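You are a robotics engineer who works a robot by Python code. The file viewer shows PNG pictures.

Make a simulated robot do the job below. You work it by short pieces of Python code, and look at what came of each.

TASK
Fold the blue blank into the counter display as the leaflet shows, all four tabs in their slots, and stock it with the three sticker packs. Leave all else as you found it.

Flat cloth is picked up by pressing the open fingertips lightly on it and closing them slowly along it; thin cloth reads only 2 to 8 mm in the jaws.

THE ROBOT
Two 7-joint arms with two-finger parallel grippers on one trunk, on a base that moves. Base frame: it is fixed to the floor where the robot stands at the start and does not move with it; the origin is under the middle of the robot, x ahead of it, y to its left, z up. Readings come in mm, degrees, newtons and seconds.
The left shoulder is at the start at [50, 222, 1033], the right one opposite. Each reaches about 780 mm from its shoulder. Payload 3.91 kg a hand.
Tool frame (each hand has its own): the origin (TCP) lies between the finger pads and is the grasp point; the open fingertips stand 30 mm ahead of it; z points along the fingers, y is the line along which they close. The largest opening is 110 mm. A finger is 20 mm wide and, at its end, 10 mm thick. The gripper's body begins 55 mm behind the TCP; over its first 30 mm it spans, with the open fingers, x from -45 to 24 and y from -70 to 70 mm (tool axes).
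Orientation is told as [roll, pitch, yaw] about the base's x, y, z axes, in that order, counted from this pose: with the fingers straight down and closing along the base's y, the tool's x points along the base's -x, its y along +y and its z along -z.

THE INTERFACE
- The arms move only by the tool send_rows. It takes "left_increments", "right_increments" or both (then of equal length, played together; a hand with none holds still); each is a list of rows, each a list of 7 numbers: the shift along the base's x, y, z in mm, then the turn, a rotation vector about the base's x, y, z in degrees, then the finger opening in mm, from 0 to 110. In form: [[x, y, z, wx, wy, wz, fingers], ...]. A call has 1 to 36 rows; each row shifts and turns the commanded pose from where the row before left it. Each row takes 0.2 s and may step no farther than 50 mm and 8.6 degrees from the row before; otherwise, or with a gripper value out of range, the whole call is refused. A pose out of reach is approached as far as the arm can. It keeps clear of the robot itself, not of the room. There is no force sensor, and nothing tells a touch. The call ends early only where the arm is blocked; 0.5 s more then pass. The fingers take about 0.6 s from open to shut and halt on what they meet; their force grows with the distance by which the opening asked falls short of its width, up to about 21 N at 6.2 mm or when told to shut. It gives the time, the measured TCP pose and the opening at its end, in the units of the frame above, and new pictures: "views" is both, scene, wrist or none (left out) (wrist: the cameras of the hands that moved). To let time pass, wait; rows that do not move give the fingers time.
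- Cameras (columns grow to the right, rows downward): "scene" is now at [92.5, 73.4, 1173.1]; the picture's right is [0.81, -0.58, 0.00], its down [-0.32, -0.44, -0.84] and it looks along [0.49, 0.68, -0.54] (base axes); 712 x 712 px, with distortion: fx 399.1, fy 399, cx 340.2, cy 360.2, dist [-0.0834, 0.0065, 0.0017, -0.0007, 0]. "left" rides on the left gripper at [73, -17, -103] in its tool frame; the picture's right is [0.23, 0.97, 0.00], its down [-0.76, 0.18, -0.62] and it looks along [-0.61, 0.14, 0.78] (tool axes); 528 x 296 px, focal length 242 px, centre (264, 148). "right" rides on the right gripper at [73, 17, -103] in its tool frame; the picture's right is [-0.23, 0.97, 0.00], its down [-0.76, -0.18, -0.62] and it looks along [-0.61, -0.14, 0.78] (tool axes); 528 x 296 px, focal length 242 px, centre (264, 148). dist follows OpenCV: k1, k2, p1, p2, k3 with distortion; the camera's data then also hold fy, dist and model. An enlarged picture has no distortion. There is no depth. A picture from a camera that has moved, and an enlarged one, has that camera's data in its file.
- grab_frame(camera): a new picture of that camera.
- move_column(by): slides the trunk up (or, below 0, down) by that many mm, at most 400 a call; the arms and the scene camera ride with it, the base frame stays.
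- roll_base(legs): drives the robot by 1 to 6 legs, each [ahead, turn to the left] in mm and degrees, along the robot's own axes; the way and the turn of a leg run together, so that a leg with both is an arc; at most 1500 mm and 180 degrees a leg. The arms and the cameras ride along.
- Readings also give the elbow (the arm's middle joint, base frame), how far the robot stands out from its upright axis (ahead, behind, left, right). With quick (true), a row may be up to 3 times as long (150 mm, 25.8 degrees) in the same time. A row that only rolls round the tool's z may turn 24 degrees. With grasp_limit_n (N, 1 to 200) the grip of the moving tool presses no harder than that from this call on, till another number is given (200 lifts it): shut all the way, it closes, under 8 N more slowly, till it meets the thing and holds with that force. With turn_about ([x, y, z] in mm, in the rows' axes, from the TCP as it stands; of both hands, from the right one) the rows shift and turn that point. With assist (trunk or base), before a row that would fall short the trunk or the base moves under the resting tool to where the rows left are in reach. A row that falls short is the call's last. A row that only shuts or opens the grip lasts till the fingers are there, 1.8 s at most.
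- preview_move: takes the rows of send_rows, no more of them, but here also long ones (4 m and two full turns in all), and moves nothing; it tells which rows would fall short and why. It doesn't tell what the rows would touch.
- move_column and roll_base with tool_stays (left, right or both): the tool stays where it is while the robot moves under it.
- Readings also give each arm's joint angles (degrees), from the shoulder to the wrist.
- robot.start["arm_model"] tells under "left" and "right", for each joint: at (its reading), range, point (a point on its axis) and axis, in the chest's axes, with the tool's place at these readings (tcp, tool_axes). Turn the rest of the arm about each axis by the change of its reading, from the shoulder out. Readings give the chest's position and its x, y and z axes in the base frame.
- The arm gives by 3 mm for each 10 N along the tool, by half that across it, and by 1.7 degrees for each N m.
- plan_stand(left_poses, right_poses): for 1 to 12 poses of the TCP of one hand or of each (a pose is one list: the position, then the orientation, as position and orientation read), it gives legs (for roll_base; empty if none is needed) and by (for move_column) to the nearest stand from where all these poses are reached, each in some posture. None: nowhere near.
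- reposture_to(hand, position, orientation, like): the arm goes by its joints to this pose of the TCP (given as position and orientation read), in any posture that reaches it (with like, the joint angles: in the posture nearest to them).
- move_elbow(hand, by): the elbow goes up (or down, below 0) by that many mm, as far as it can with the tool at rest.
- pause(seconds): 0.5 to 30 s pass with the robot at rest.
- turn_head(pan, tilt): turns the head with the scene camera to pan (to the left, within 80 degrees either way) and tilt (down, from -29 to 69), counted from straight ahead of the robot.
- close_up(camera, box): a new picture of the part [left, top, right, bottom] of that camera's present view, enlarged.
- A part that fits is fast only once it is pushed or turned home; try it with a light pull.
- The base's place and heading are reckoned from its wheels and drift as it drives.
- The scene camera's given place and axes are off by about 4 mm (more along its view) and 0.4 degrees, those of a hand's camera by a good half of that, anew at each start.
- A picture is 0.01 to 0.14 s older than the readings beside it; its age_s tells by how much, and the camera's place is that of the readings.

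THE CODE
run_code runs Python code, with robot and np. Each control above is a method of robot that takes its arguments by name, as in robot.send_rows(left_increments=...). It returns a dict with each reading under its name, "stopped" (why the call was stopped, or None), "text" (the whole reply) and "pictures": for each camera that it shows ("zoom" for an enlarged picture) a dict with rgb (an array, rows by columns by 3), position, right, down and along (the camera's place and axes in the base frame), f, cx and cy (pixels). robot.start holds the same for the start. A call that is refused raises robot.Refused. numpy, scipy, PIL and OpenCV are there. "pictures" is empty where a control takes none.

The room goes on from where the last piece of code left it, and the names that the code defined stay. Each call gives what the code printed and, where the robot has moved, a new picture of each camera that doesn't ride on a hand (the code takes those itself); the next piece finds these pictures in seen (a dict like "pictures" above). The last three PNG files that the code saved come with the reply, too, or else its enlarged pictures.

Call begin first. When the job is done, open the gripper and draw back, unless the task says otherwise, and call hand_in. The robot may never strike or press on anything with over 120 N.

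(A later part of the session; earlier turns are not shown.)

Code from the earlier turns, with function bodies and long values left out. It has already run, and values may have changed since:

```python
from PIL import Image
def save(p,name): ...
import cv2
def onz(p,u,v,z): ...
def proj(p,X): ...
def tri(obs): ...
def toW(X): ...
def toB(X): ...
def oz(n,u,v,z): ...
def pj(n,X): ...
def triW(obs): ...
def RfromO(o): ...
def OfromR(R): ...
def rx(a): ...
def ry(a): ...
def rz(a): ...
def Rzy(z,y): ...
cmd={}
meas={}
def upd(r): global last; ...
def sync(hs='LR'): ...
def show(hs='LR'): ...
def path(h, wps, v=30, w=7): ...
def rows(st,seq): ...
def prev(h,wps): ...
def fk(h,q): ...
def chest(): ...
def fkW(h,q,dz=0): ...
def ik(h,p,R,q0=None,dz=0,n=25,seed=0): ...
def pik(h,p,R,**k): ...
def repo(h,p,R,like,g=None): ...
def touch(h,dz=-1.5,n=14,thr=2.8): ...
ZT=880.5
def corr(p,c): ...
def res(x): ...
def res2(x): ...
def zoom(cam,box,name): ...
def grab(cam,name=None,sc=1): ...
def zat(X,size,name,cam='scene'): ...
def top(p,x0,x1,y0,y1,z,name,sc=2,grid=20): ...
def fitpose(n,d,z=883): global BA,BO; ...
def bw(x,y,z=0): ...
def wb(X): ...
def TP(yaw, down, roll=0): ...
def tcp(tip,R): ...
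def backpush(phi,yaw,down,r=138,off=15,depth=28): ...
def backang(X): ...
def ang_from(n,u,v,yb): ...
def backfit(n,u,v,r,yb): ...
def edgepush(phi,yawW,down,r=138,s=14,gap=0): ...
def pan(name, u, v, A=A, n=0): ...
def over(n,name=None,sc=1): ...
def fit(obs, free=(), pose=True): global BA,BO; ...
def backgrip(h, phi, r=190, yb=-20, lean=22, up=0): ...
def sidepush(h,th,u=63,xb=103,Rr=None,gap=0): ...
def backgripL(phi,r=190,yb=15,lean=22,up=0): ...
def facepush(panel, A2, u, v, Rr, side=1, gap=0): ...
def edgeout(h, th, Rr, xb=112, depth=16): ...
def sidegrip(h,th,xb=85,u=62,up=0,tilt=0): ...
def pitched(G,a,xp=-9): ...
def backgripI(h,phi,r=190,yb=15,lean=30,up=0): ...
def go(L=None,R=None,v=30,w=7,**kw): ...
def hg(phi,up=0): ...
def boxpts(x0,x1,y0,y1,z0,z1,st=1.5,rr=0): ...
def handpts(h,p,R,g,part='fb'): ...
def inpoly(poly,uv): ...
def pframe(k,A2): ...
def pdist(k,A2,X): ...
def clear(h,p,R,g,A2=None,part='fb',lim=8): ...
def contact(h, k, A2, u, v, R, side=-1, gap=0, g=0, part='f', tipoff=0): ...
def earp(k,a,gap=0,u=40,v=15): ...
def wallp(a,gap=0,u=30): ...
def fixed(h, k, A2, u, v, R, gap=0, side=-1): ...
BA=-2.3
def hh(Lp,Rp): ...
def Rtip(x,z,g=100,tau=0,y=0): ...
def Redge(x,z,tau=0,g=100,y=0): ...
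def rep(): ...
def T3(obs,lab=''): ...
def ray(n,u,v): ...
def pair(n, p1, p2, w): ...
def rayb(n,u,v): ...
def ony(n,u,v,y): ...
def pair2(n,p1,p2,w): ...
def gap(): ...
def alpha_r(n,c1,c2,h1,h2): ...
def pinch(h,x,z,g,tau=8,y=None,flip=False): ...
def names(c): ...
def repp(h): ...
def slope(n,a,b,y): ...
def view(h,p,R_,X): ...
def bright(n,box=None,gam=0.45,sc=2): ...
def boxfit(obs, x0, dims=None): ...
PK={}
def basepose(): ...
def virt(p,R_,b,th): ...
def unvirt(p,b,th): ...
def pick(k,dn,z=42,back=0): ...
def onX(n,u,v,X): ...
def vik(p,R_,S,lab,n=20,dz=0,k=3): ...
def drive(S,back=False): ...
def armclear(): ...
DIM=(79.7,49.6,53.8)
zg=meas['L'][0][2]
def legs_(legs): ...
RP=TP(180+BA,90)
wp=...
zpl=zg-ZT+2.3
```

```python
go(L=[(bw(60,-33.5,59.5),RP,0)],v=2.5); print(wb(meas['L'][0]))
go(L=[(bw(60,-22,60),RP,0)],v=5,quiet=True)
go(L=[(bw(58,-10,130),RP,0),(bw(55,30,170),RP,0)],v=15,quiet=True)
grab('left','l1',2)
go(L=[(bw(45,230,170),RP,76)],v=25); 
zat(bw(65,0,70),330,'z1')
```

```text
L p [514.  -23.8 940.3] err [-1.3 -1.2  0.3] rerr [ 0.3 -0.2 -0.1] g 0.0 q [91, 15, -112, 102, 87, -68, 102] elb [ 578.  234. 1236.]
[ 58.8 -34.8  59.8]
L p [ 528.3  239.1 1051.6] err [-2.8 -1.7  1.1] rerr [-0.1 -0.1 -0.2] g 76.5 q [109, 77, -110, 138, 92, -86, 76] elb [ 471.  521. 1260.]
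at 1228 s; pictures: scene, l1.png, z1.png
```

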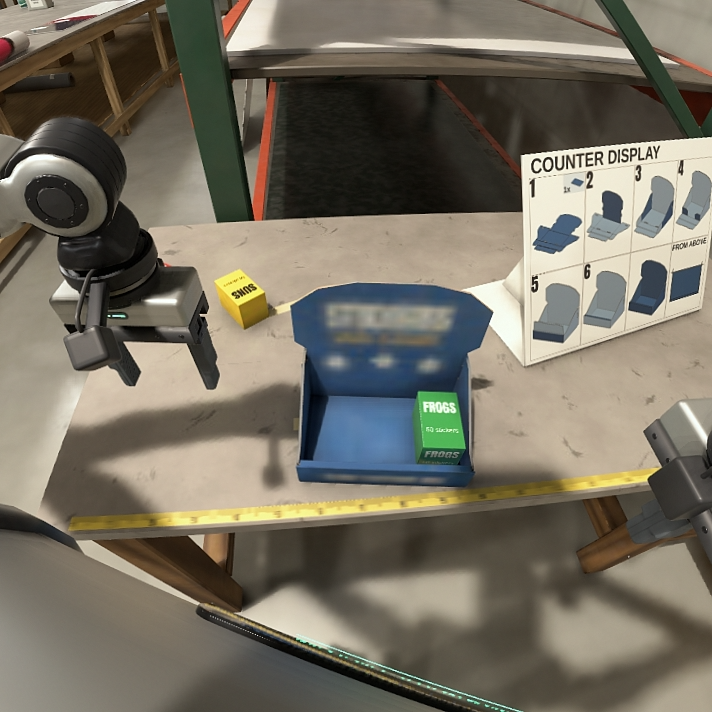

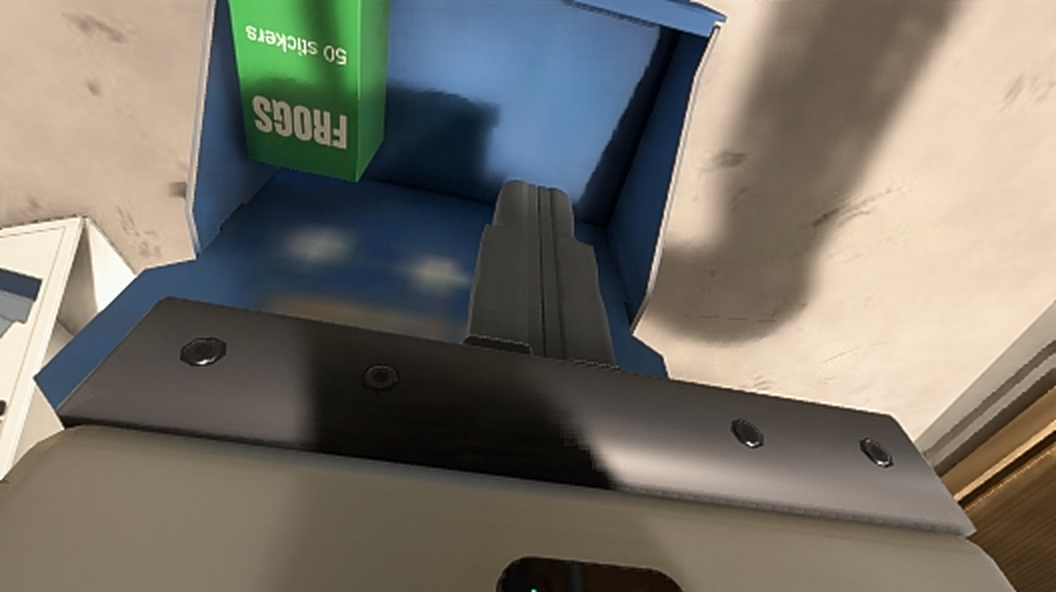

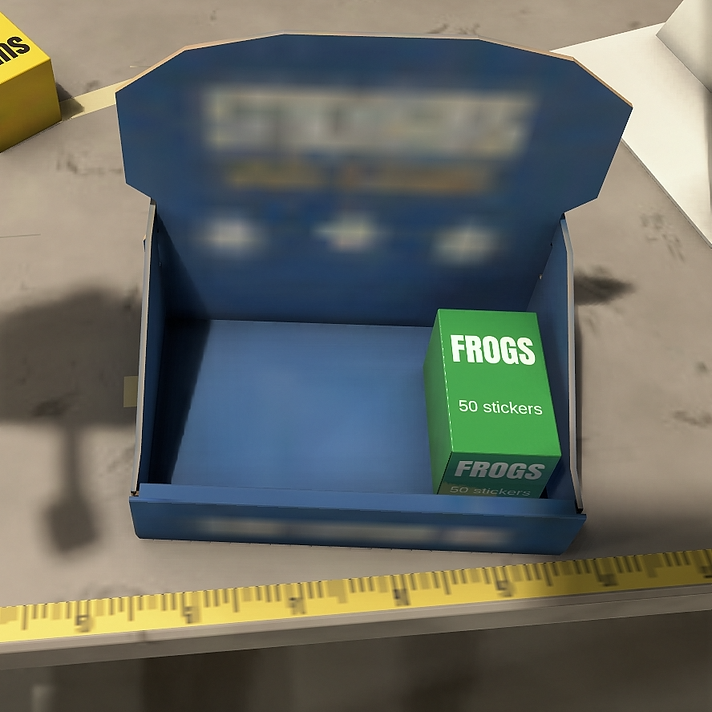

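```python
fit([('z1','f',42,102,129,497,-1.15),('z1','f',0,102,135,537,-1.15),('z1','f',0,-102,563,554,-1.15),('z1','f',42,-102,587,515,-1.15),('z1','b',110,-113,599,197),('z1','b',170,-113,633,107),('z1','b',170,113,115,92),('z1','b',110,113,126,183),('z1','fl',129,100,168,317)],pose=True)
for u,v in [(439,309),(537,312),(561,457),(449,453)]: print(wb(oz('z1',u,v,ZT+56.2)).round(1))
pr_,Rr=pick('r',90,z=51)
go(L=[(np.array([640,330,1040.]),TP(115,90),76),(pr_+[-15,0,90],Rr,76)],v=25,w=8); armclear()
grab('left','l1',2)
```

```text
BO [460.1  14.8 880.5] BA -6.66 {'b': 89.9, 'sL': 89.6, 'sR': 89.9, 'eL': 86.3, 'eR': 89.0, 'f': 89, 't': 91, 'i': 88} res [ 1.   1.3  1.9 -0.7 -0.8 -0.6 -1.2  1.3 -1.1  0.8  0.6 -0.3 -0.  -0.1
  0.5  0.5 -0.8 -1.4]
[100.7 -43.6  56.2]
[100.9 -92.7  56.2]
[ 20.8 -92.   56.2]
[ 20.7 -41.5  56.2]
L p [ 826.3  362.8 1023.5] err [-1.3 -2.2  2. ] rerr [-0.3  0.1 -0.1] g 76.5 q [96, 55, -109, 52, 102, -82, -107] elb [ 547.  432. 1251.]
elbow [ 548.  434. 1251.] wrist [ 826.  364. 1213.] axis to back 350 to leaflet 578
at 1232 s; pictures: scene, l1.png
```

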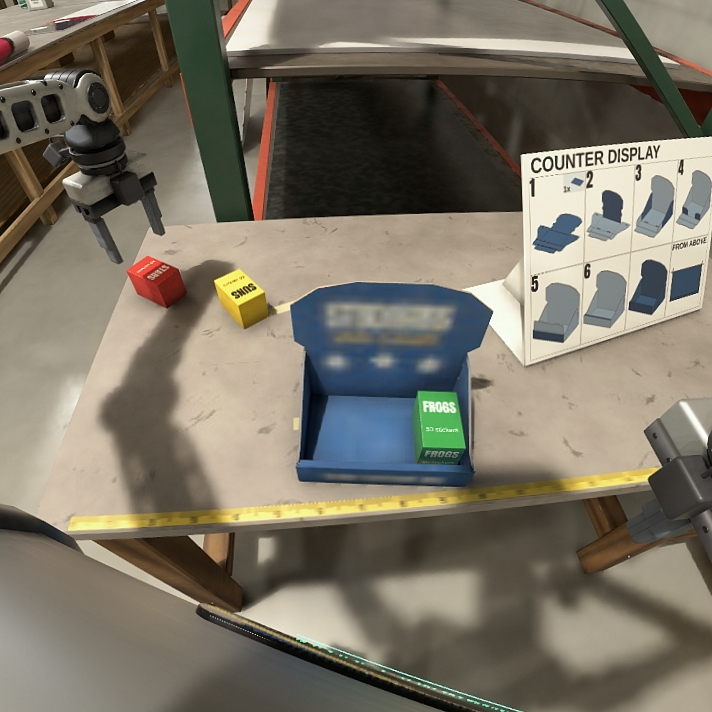

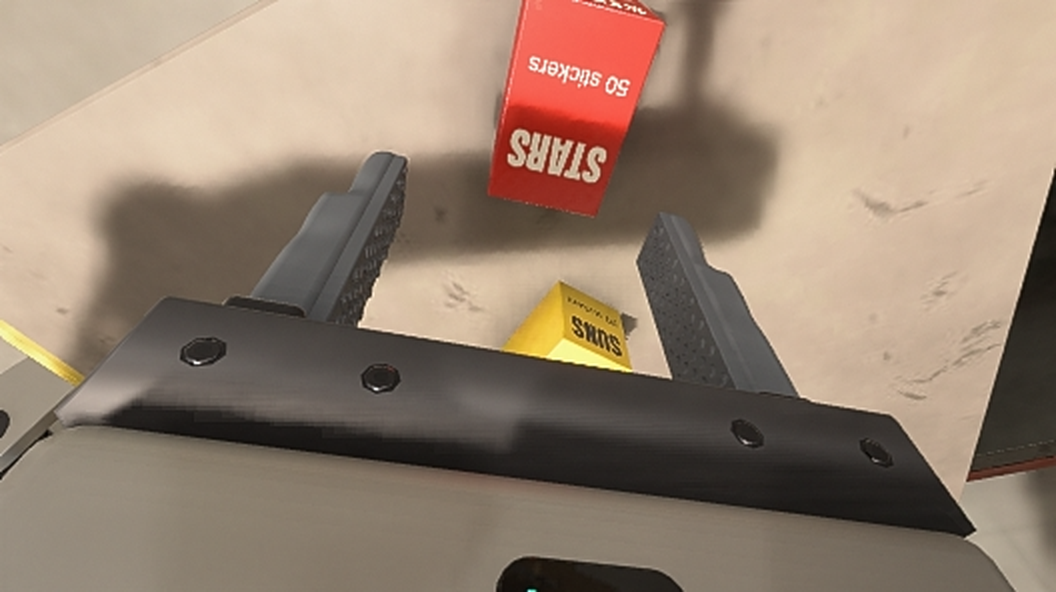

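```python
r2=boxfit([('l1',1,-1,1,333,12),('l1',-1,-1,1,298,108),('l1',-1,1,1,243.5,97.5)],PK['r'][:3],dims=DIM)
PK['r']=np.r_[(r2[:3]+PK['r'][:3])/2,DIM]
pr_,Rr=pick('r',90,z=51)
go(L=[(pr_+[0,1,50],Rr,76)],v=12,quiet=True)
go(L=[(pr_+[0,1,0],Rr,76)],v=10)
go(L=[(None,None,0)],grasp_limit_n=14)
r=robot.pause(seconds=0.5); upd(r); show('L'); zg=meas['L'][0][2]
assert 46<meas['L'][2]<52
go(L=[(pr_+[0,1,15],Rr,0)],v=6,quiet=True)
go(L=[(pr_+[-25,0,100],Rr,0)],v=15,quiet=True)
RP=TP(180+BA,90)
go(L=[(np.array([650,330,1050.]),TP(115,90),0),(bw(45,230,170),RP,0)],v=25,w=8); 
go(L=[(bw(55,100,170),RP,0),(bw(57,50,160),RP,0),(bw(60,51,115),RP,0)],v=15); armclear(); print(wb(meas['L'][0]))
grab('left','l1',2); zat(bw(65,0,70),330,'z1')
```

```text
[844.6 366.8  54.9] res 0.8
L p [844.2 364.9 933.5] err [ 0.6 -2.   2. ] rerr [-0.3 -0.   0.1] g 76.5 q [83, 46, -109, 34, 108, -73, -116] elb [ 565.  389. 1202.]
L p [844.  365.1 933.7] err [ 0.3 -1.8  2.2] rerr [-0.3 -0.  -0. ] g 49.4 q [83, 46, -109, 35, 107, -73, -116] elb [ 564.  391. 1199.]
L p [844.  365.1 933.7] err [ 0.3 -1.8  2.2] rerr [-0.3 -0.  -0. ] g 49.1 q [83, 46, -109, 35, 107, -73, -116] elb [ 564.  391. 1199.]
L p [ 530.6  236.9 1051.9] err [-0.9 -1.1  1.4] rerr [ 0.2 -0.3  0.1] g 49.1 q [103, 77, -105, 138, 91, -87, 77] elb [ 478.  519. 1258.]
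L p [523.9  57.  996. ] err [-1.7 -1.5  0.5] rerr [-0.1 -0.2 -0.1] g 49.1 q [93, 35, -104, 119, 86, -78, 100] elb [ 586.  331. 1246.]
elbow [ 583.  332. 1246.] wrist [ 524.   56. 1185.] axis to back 124 to leaflet 364
[ 58.4  49.3 115.5]
at 1246 s; pictures: scene, l1.png, z1.png
```

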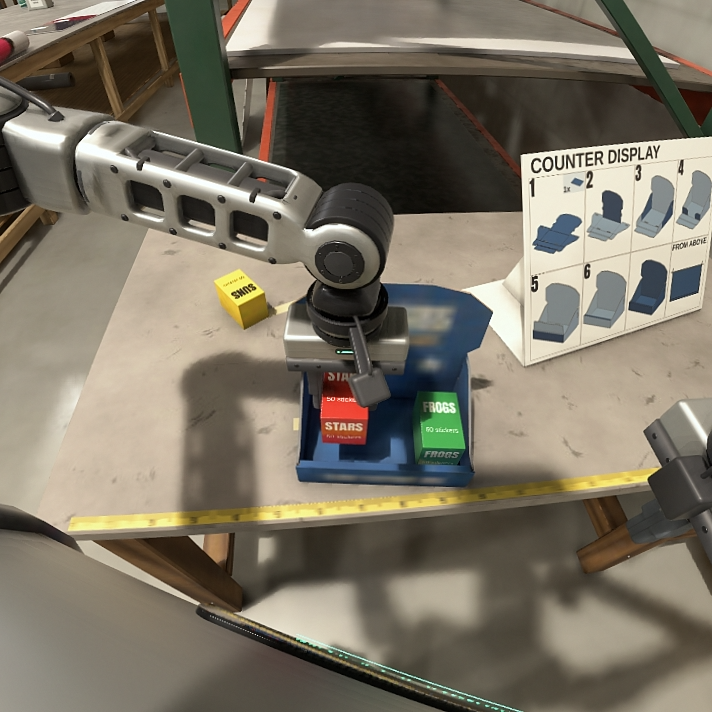

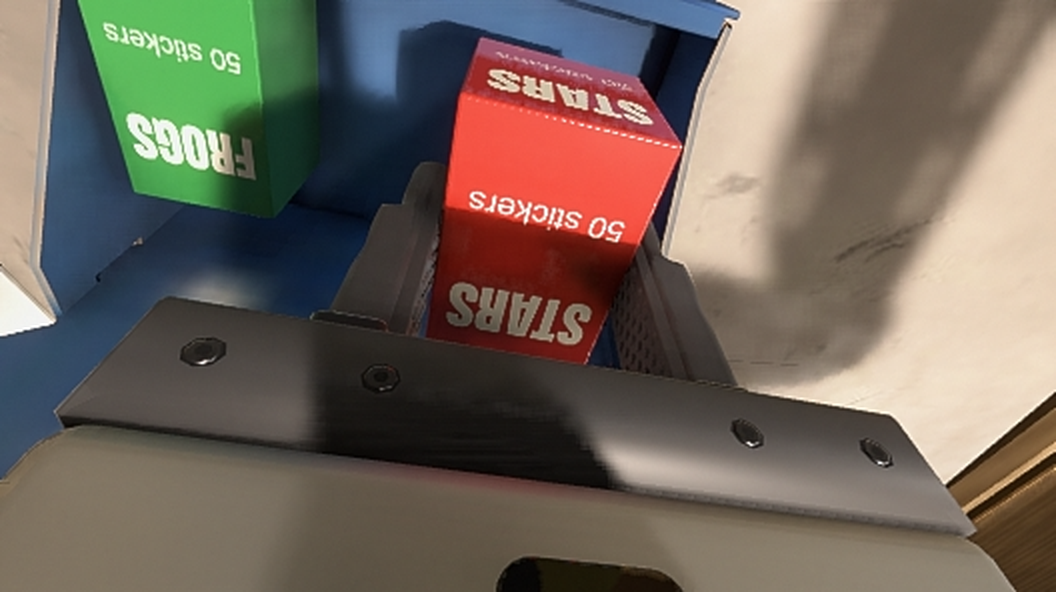

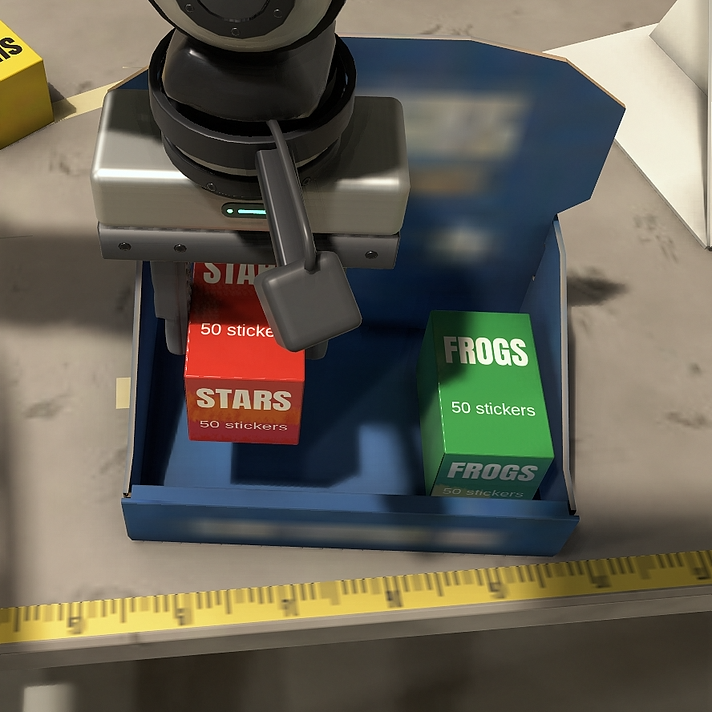

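```python
zpl=zg-ZT+2.3
go(L=[(bw(62.5,50.5,zpl+25),RP,0)],v=10,quiet=True); armclear(); print(wb(meas['L'][0]))
go(L=[(bw(62.5,50.5,zpl+5),RP,0)],v=5,quiet=True); print(wb(meas['L'][0]))
go(L=[(bw(62.5,50.5,zpl-1.2),RP,0)],v=2,quiet=True); print(wb(meas['L'][0]),zpl)
go(L=[(None,None,58)],quiet=True); yc=wb(meas['L'][0])[1]; print(wb(meas['L'][0]))
go(L=[(bw(62,50.5,zpl+48),RP,58)],v=10,quiet=True)
go(L=[(bw(61,22,zpl+48),RP,30),(bw(61,4,zpl+48),RP,0)],v=12,quiet=True)
go(L=[(bw(61,4,60),RP,0)],v=10); print(wb(meas['L'][0]))
grab('left','l1',2); zat(bw(65,0,70),330,'z1')
```

```text
elbow [ 585.  328. 1230.] wrist [ 526.   57. 1151.] axis to back 97 to leaflet 354
[60.5 48.5 81.6]
[62.1 47.7 63.9]
[61.9 49.  55.3] 55.50000000000004
[62.  48.9 55.2]
L p [518.4   9.8 941.9] err [-2.7 -1.9  1.4] rerr [ 0.2 -0.   0.1] g 0.1 q [88, 24, -107, 108, 82, -74, 102] elb [ 587.  277. 1219.]
[58.5  1.8 61.4]
at 1255 s; pictures: scene, l1.png, z1.png
```

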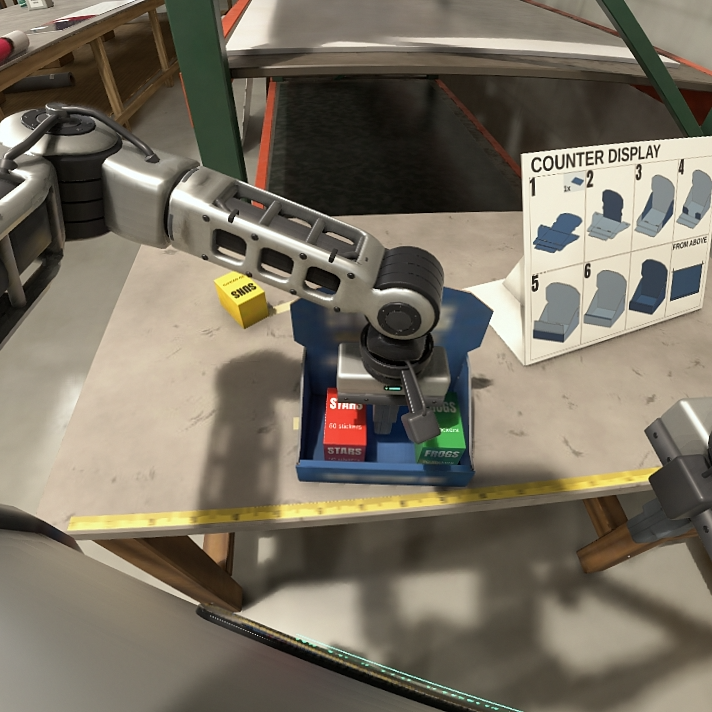

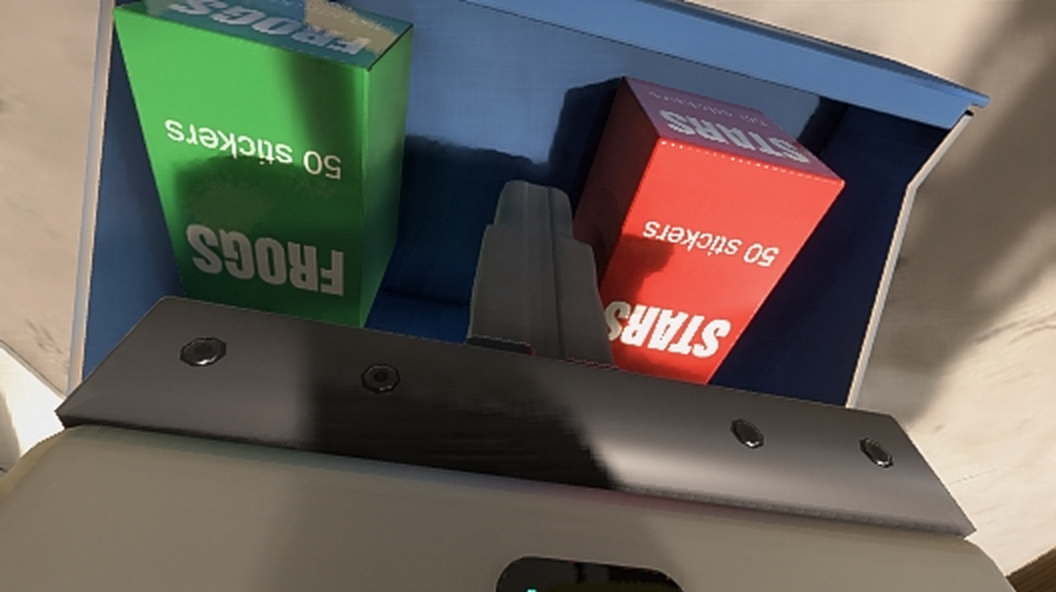

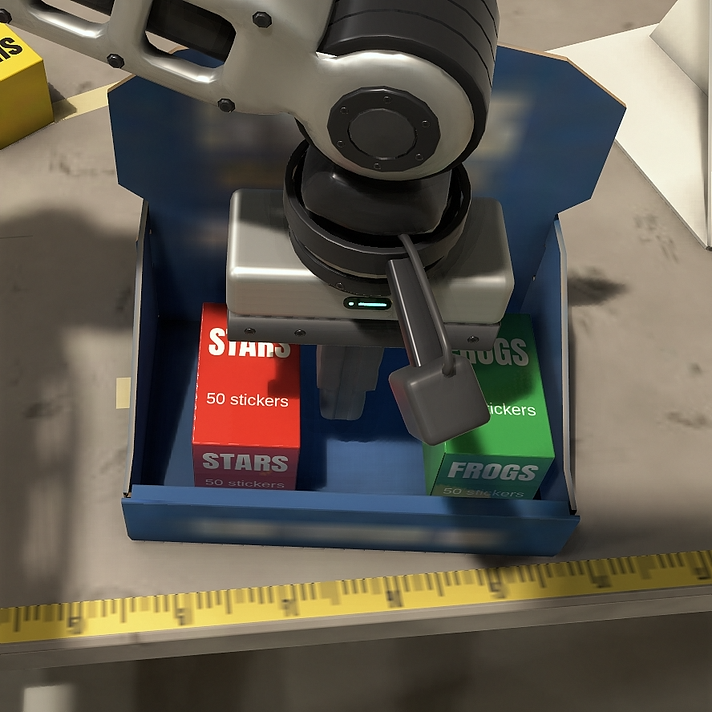

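```python
go(L=[(bw(62,36,59.5),RP,0)],v=2.5); print(wb(meas['L'][0]))
go(L=[(bw(61,22,60),RP,0)],v=5,quiet=True)
go(L=[(bw(58,12,130),RP,0),(bw(55,40,170),RP,0)],v=15,quiet=True)
go(L=[(bw(45,230,170),RP,76)],v=25,quiet=True)
zat(bw(65,0,70),330,'z1')
py_,Ry=pick('y',90,z=54)
go(L=[(np.array([640,300,1045.]),TP(105,90),76),(py_+[-5,5,85],Ry,76)],v=25,w=8); armclear()
grab('left','l1',2)
```

```text
L p [523.5  41.  943.2] err [-2.3 -2.4  3.2] rerr [ 0.1 -0.  -0. ] g 0.1 q [88, 30, -108, 113, 80, -73, 100] elb [ 585.  308. 1217.]
[60.  33.3 62.7]
L p [ 777.1  212.  1021.5] err [-1.5 -1.5  2. ] rerr [-0.1  0.3 -0.3] g 76.1 q [94, 48, -102, 72, 96, -83, -99] elb [ 565.  403. 1245.]
elbow [ 563.  403. 1245.] wrist [ 778.  213. 1211.] axis to back 254 to leaflet 426
at 1267 s; pictures: scene, z1.png, l1.png
```

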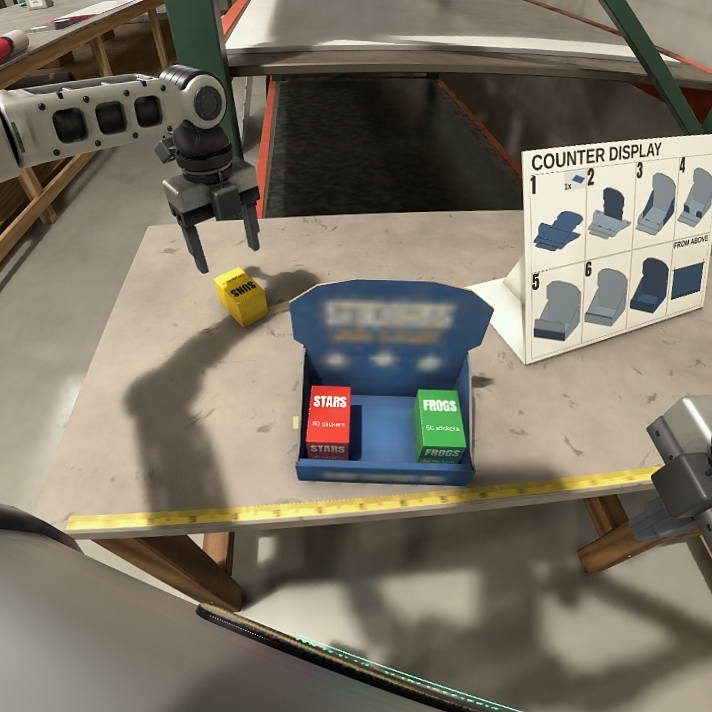

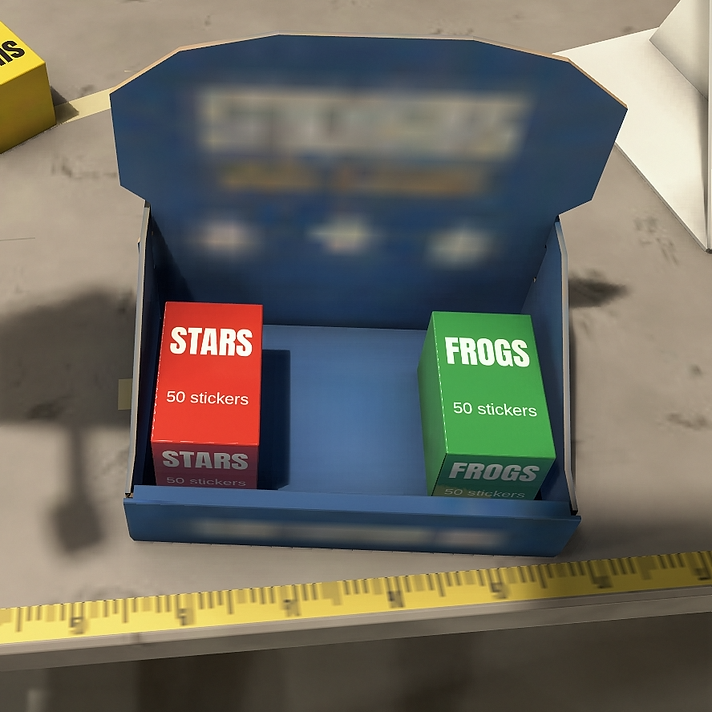

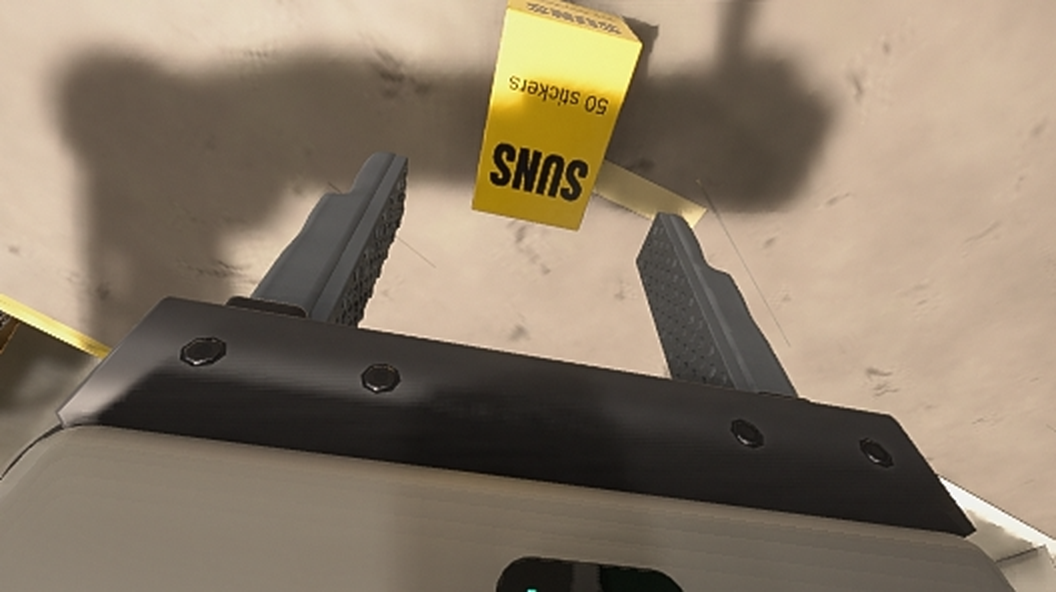

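```python
cr=[wb(oz('z1',u,v,ZT+56.2)).round(1) for u,v in [(165,302),(263,304),(260,445),(151,440)]]; cg=[wb(oz('z1',u,v,ZT+56.2)).round(1) for u,v in [(433,311),(531,314),(555,459),(443,455)]]
print(cr,cg); ymid=(cr[1][1]+cr[2][1]+cg[0][1]+cg[3][1])/4; print(ymid)
y2=boxfit([('l1',1,1,1,253,3.5),('l1',1,-1,1,321,21.5),('l1',-1,-1,1,289,115),('l1',-1,1,1,235.5,104.5)],PK['y'][:3],dims=DIM)
PK['y']=np.r_[(y2[:3]+PK['y'][:3])/2,DIM]
py_,Ry=pick('y',90,z=55)
go(L=[(py_+[1,1.5,50],Ry,76)],v=12,quiet=True)
go(L=[(py_+[1,1.5,0],Ry,76)],v=10); armclear()
go(L=[(None,None,0)],grasp_limit_n=14)
r=robot.pause(seconds=0.5); upd(r); show('L'); zg=meas['L'][0][2]
assert 46<meas['L'][2]<52
go(L=[(py_+[1,1.5,15],Ry,0)],v=6,quiet=True)
go(L=[(py_+[-15,15,100],Ry,0)],v=15,quiet=True)
go(L=[(np.array([650,310,1055.]),TP(105,90),0),(bw(45,230,175),RP,0)],v=25,w=8); 
go(L=[(bw(55,100,175),RP,0),(bw(59,ymid+1.5,170),RP,0),(bw(62,ymid+1.5,122),RP,0)],v=15); armclear(); print(wb(meas['L'][0]))
grab('left','l1',2); zat(bw(65,0,70),330,'z1')
```

```text
[array([100.9,  92.2,  56.2]), array([101.7,  42.4,  56.2]), array([22.2, 41.8, 56.2]), array([22.6, 91.8, 56.2])] [array([100.9, -43.5,  56.2]), array([101.1, -92.6,  56.2]), array([ 20.7, -91.7,  56.2]), array([ 20.6, -41.3,  56.2])]
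-0.15000000000000213
[786.4 210.8  35.7] res 1.1
L p [783.9 209.3 938.2] err [-2.1 -1.9  2.7] rerr [-0.1  0.1 -0.1] g 76.1 q [86, 45, -104, 66, 95, -73, -101] elb [ 572.  385. 1210.]
elbow [ 570.  384. 1210.] wrist [ 785.  210. 1129.] axis to back 215 to leaflet 417
L p [783.8 209.1 938.2] err [-2.2 -2.1  2.7] rerr [-0.1  0.1 -0.1] g 49.2 q [86, 45, -104, 66, 95, -73, -101] elb [ 572.  385. 1210.]
L p [783.8 209.1 938.2] err [-2.2 -2.1  2.7] rerr [-0.1  0.1 -0.1] g 49.2 q [86, 45, -104, 66, 95, -73, -101] elb [ 572.  385. 1210.]
L p [ 529.6  236.2 1061.3] err [-1.9 -1.9  5.8] rerr [ 0.3 -0.2 -0.2] g 49.2 q [105, 76, -102, 138, 94, -89, 76] elb [ 476.  518. 1251.]
L p [ 517.3    8.1 1007.4] err [-4.6 -0.8  4.9] rerr [-0.2 -0.2  0.2] g 49.2 q [96, 24, -104, 111, 91, -78, 102] elb [ 588.  279. 1257.]
elbow [ 585.  280. 1258.] wrist [ 517.    7. 1196.] axis to back 134 to leaflet 337
[ 57.5   0.  126.9]
at 1282 s; pictures: scene, l1.png, z1.png
```

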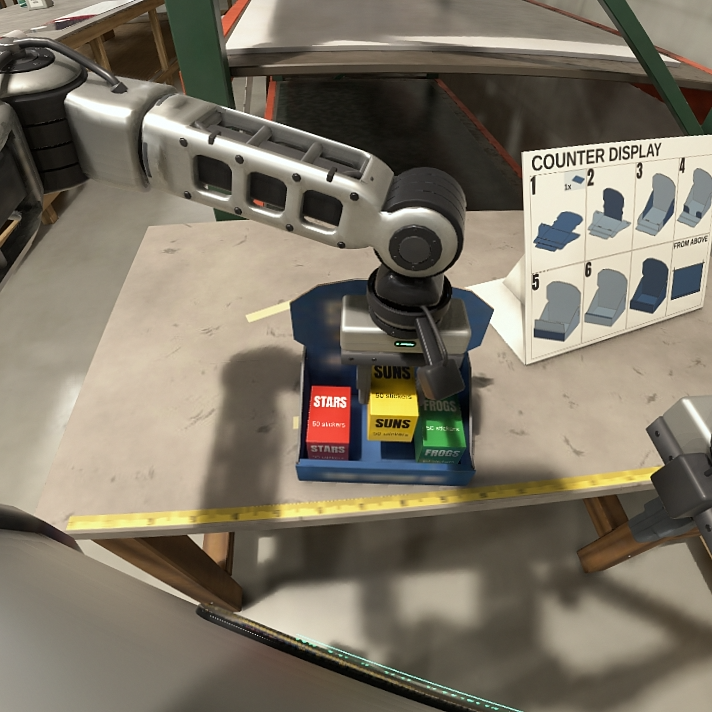

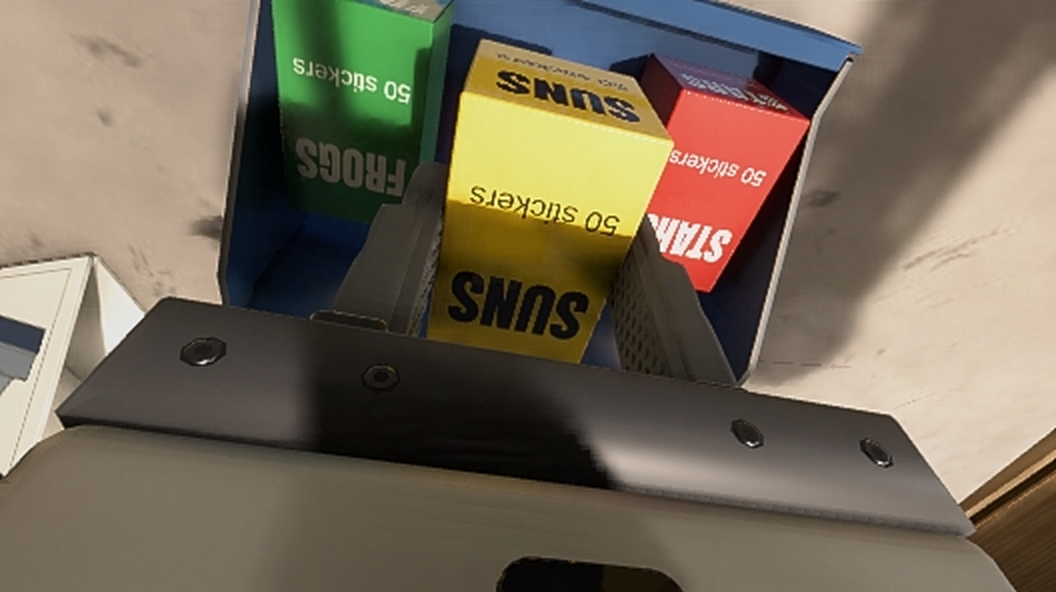

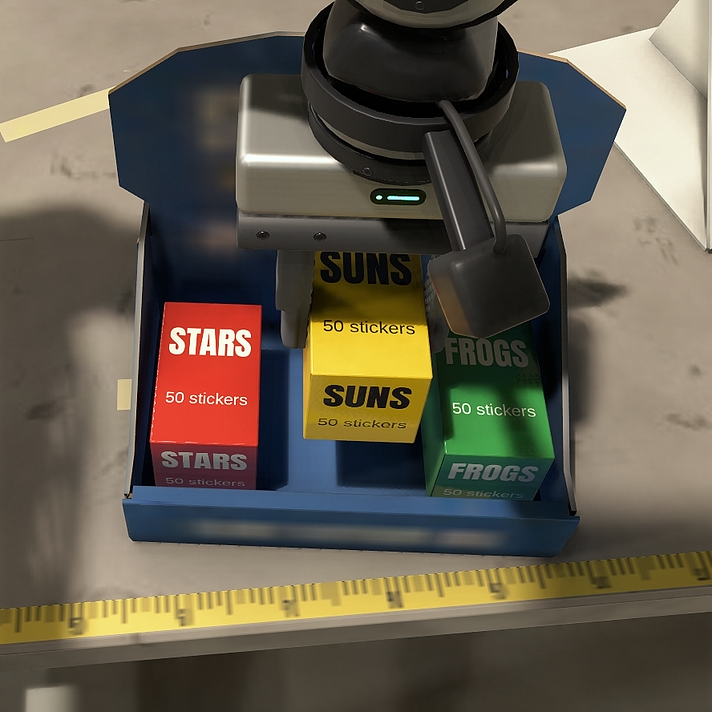

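```python
sync('L'); cmd['L'][2]=0
zpl=zg-ZT+2.3
go(L=[(bw(62.5,-0.5,zpl+35),RP,0)],v=8,quiet=True); print(wb(meas['L'][0]))
go(L=[(bw(62.5,-0.5,zpl+6),RP,0)],v=5,quiet=True); e_=wb(meas['L'][0])-wb(cmd['L'][0]); print(wb(meas['L'][0]),zpl)
go(L=[(bw(62.5-e_[0],-0.5-e_[1],zpl-e_[2]-0.8),RP,0)],v=2,quiet=True); print(wb(meas['L'][0]),zpl)
grab('left','l1',2)
go(L=[(None,None,57)],quiet=True); print(wb(meas['L'][0]))
go(L=[(cmd['L'][0]+[0,0,45],RP,57)],v=8,quiet=True)
go(L=[(bw(50,10,170),RP,57),(bw(40,230,170),RP,80)],v=22)
zat(bw(65,0,70),330,'z1')
```

```text
[64.6 -2.2 94.9]
[64.9 -0.4 64.9] 60.00000000000004
[62.7 -0.9 60.4] 60.00000000000004
[62.4 -0.2 58.5]
L p [ 527.8  239.  1049.8] err [ 1.2  0.3 -0.7] rerr [ 0.1 -0.  -0.1] g 80.5 q [104, 78, -103, 139, 92, -88, 76] elb [ 474.  522. 1251.]
at 1292 s; pictures: scene, l1.png, z1.png
```

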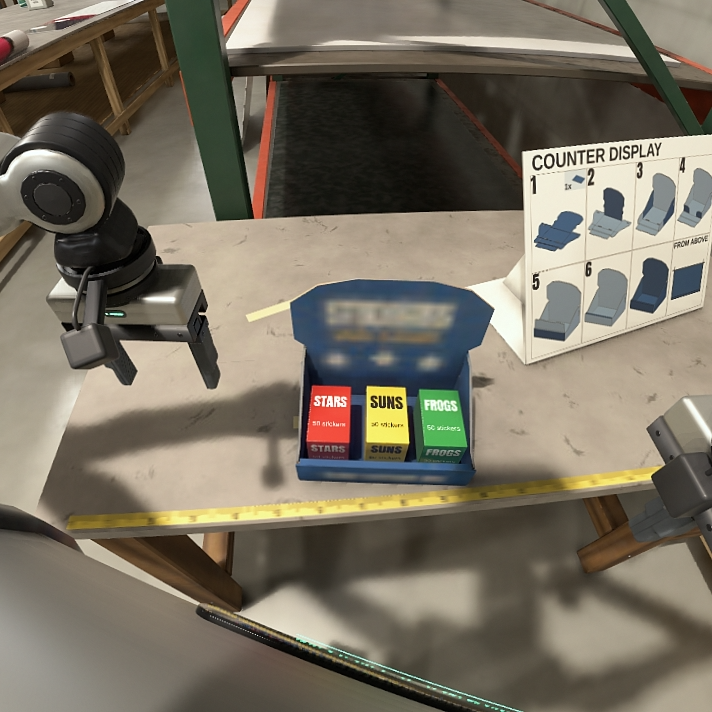

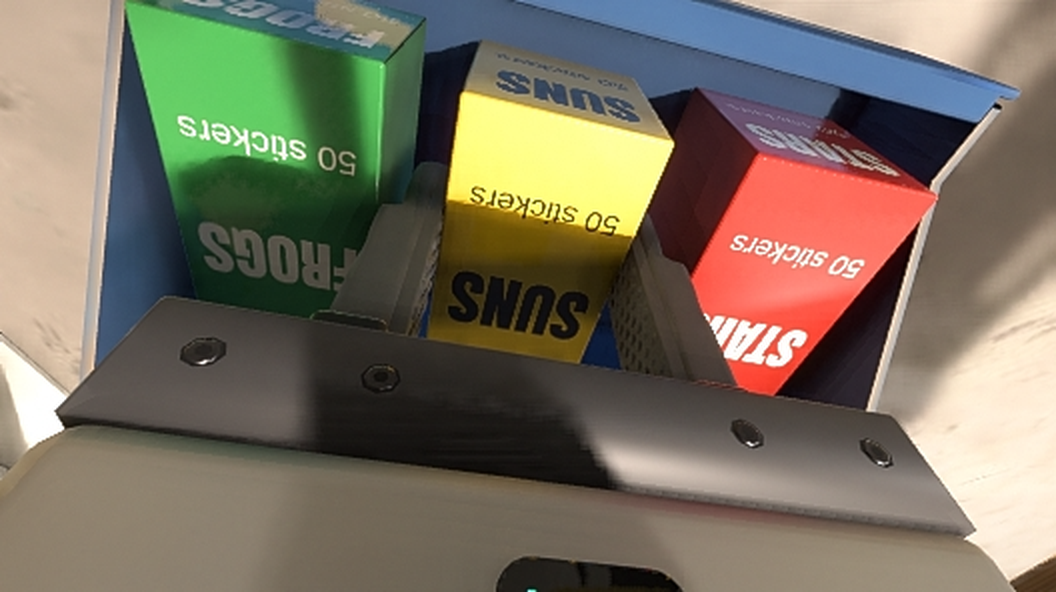

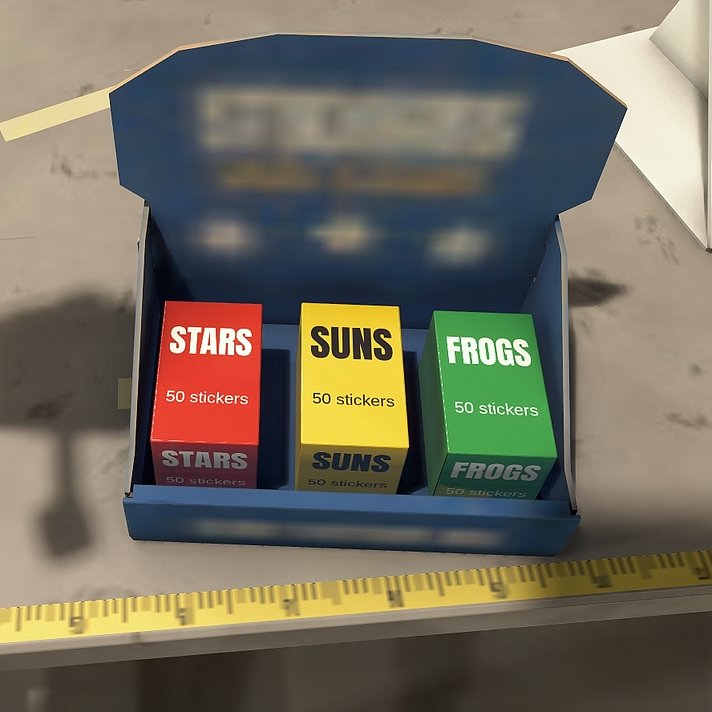

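```python
r=robot.pause(seconds=20); upd(r)
RvL=rz(BA+90)@ry(30)@TP(0,90); RvR=rz(BA-90)@ry(30)@TP(0,90)
pvL=bw(85,215,125); pvR=bw(55,-200,125)
for h,p_,R_,s in (('L',pvL,RvL,1),('R',pvR,RvR,-1)):
    print(view(h,p_,R_,np.array([bw(130,s*104,65),bw(3,s*100,44)])),clear(h,p_,R_,90,lim=40))
go(L=[(bw(70,240,160),TP(BA+110,90),90),(pvL,RvL,90)],R=[(bw(-40,-220,160),TP(BA-90,90),90),(pvR,RvR,90)],v=25,w=8)
grab('left','l1',2); grab('right','r1',2)
```

```text
(array([[290., 135.],
       [174.,  96.]]), array([ 68., 330., 178.])) {}
(array([[205., 135.],
       [325.,  94.]]), array([  38., -315.,  178.])) {}
L p [ 570.6  217.6 1005.3] err [ 1.1 -0.9 -0.2] rerr [ 0.  -0.7 -0.2] g 90.4 q [90, 88, -105, 126, 101, -55, -43] elb [ 430.  549. 1230.]
R p [ 491.9 -190.7 1005.8] err [ 0.4 -0.5  0.3] rerr [-0.  -0.1 -0.2] g 90.0 q [82, 52, -92, 102, 110, -67, -62] elb [ 221. -402. 1208.]
at 1315 s; pictures: scene, l1.png, r1.png
```

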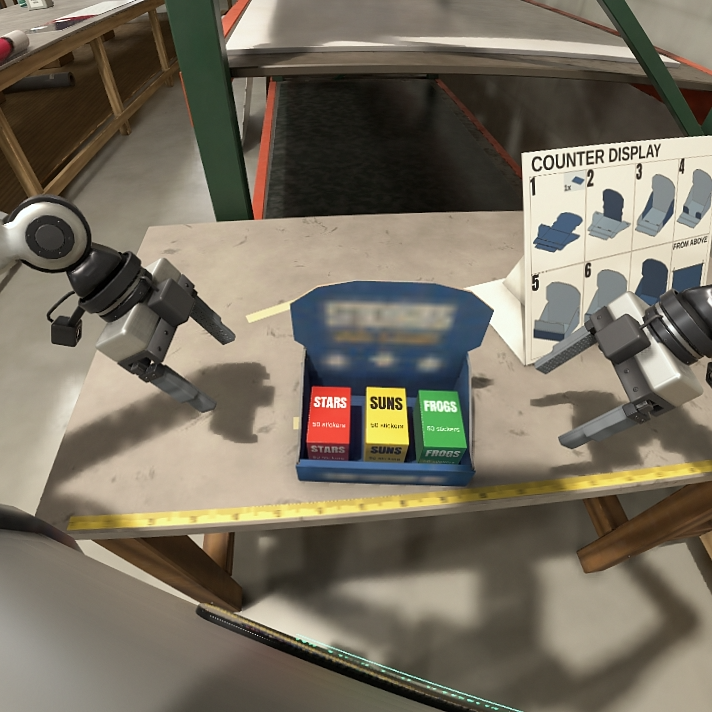

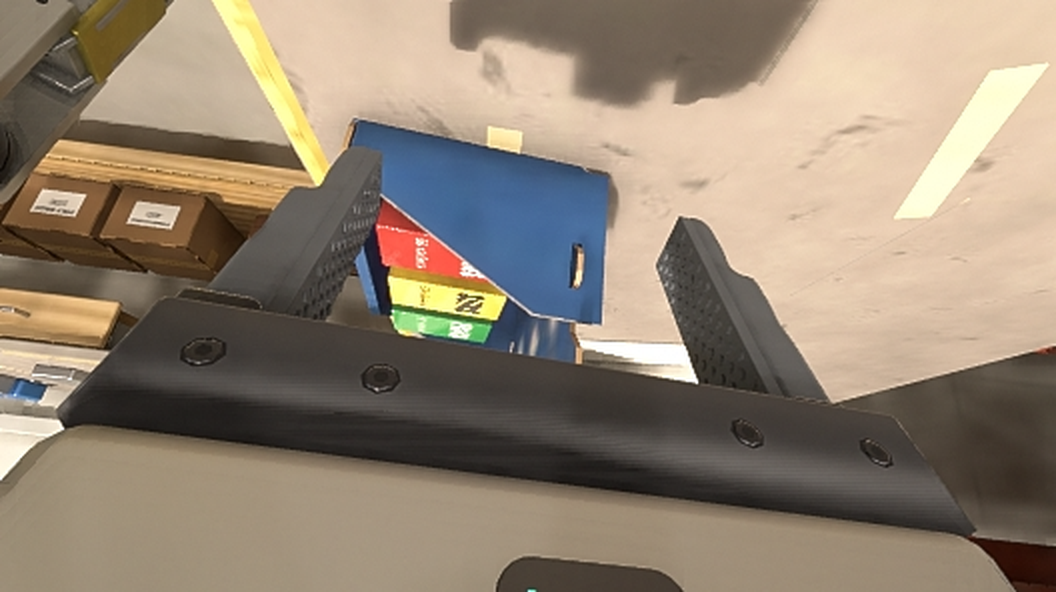

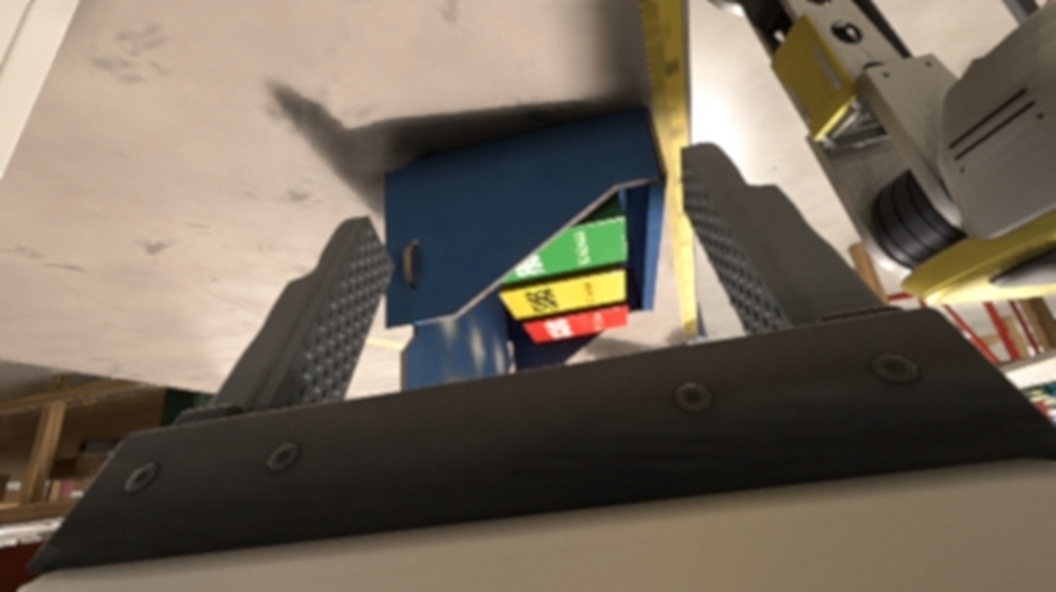

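```python
zoom('left',[245,110,333,159],'l2'); zoom('right',[165,108,253,157],'r2'); zoom('right',[280,70,368,119],'r3')
ims=[cv2.rotate(bright(n,gam=0.7,sc=1),cv2.ROTATE_180) for n in ('l2','r2','r3')]
Image.fromarray(np.vstack(ims)).save('b.png')
zat(bw(65,0,70),330,'z1')
```

```text
at 1315 s; pictures: r3.png, b.png, z1.png
```

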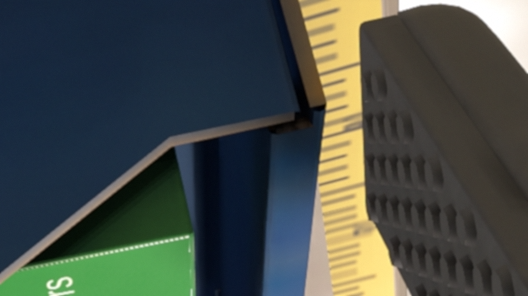

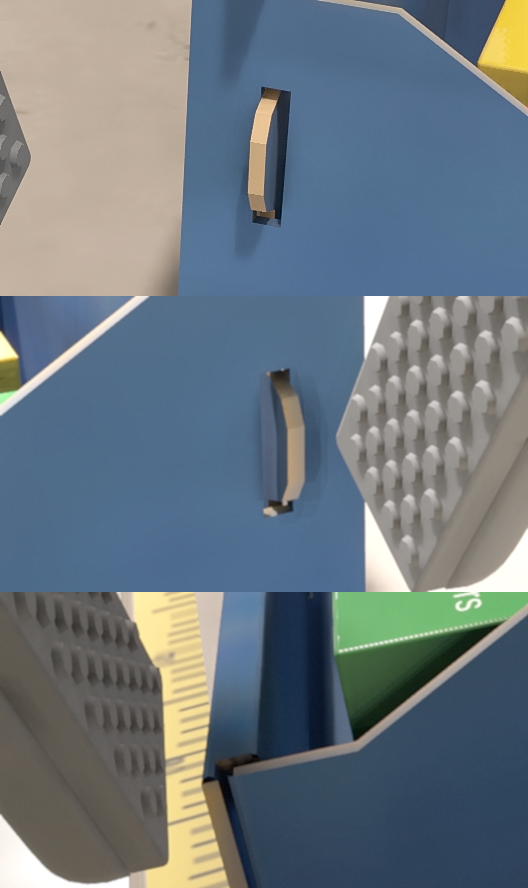

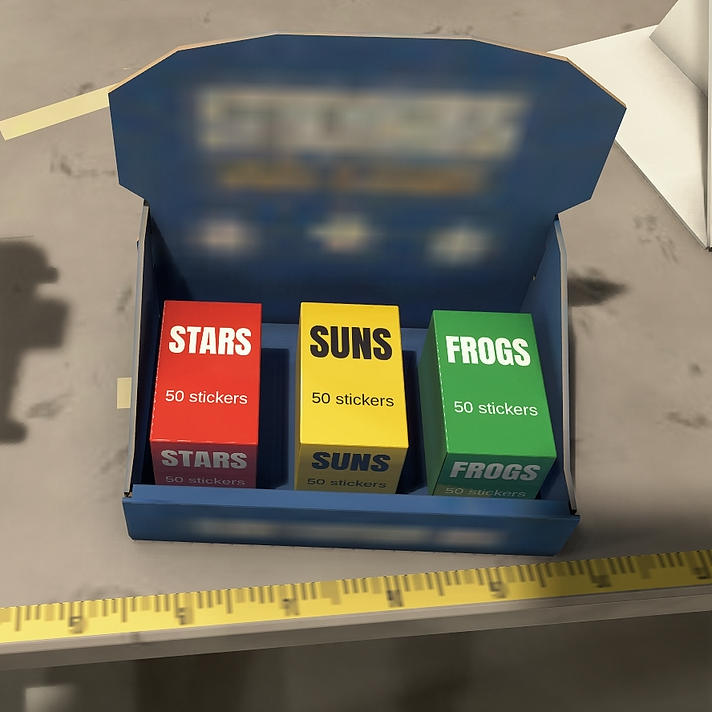

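```python
go(L=[(bw(60,270,180),TP(BA+100,90),90),(np.array([520,380,1060.]),TP(BA+100,90),90)],R=[(bw(-40,-230,160),TP(BA-90,90),90),(np.array([370,-230,1050.]),TP(BA-90,90),90)],v=25,w=8)
r=legs_([[-170,0]])
r=robot.turn_head(pan=10,tilt=42); upd(r)
r=robot.pause(seconds=10); upd(r)
zat(bw(65,0,80),360,'z1')
```

```text
L p [ 518.5  379.8 1060.8] err [-1.5 -0.2  0.8] rerr [-0.3 -0.3 -0.4] g 90.4 q [102, 110, -92, 138, 94, -98, -37] elb [ 317.  584. 1204.]
R p [ 371.7 -230.2 1052.2] err [ 1.7 -0.2  2.2] rerr [-0.  -0.1 -0.1] g 90.0 q [103, 65, -100, 132, 95, -88, -39] elb [ 153. -421. 1250.]
None (array([  1.6, 164. ]), -22.3)
L p [ 361.   442.7 1058.5] err [0. 0. 0.] rerr [0. 0. 0.] g 90.4 q [102, 110, -92, 138, 94, -98, -37] elb [ 162.  647. 1205.]
R p [ 213.6 -165.6 1052.7] err [0. 0. 0.] rerr [0. 0. 0.] g 90.0 q [103, 65, -100, 132, 95, -88, -39] elb [  -7. -355. 1253.]
at 1330 s; pictures: scene, z1.png
```

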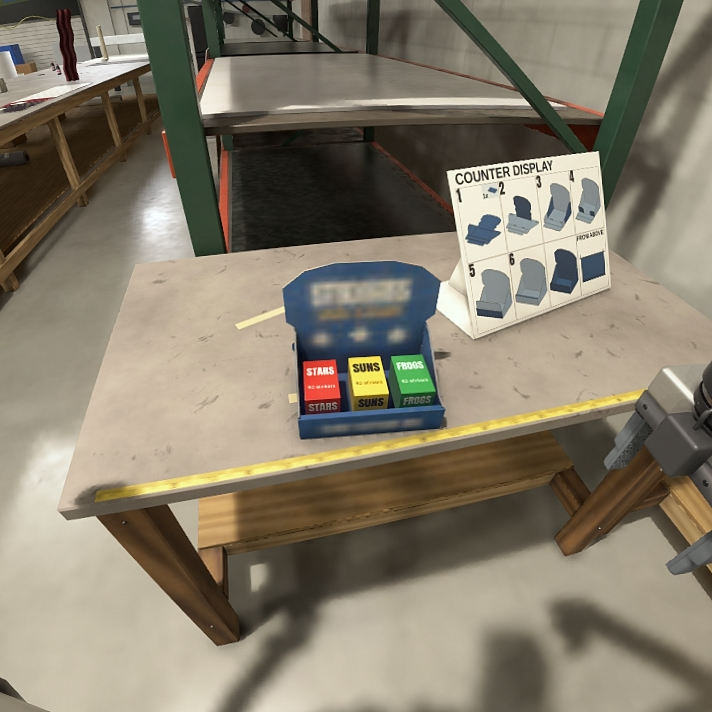

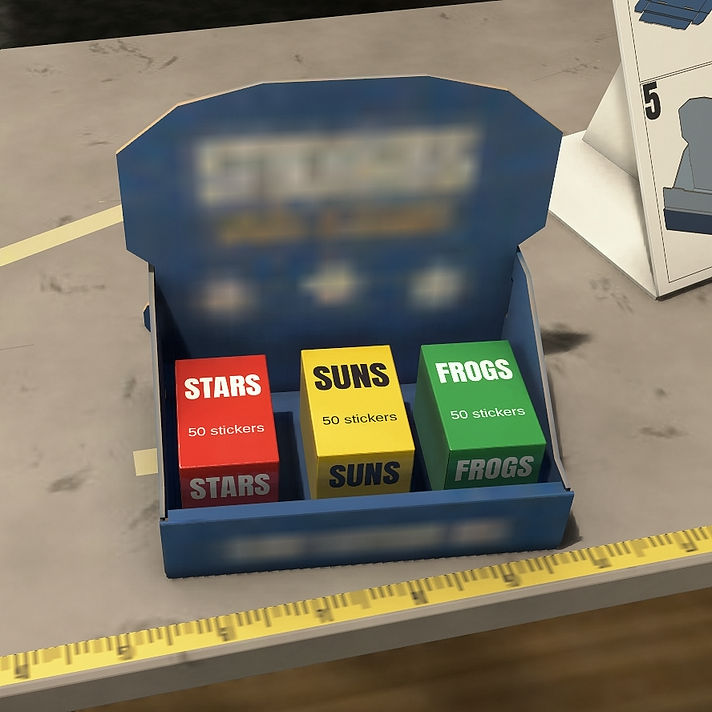

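Request:
hand_in()

```text
Handed in.
```

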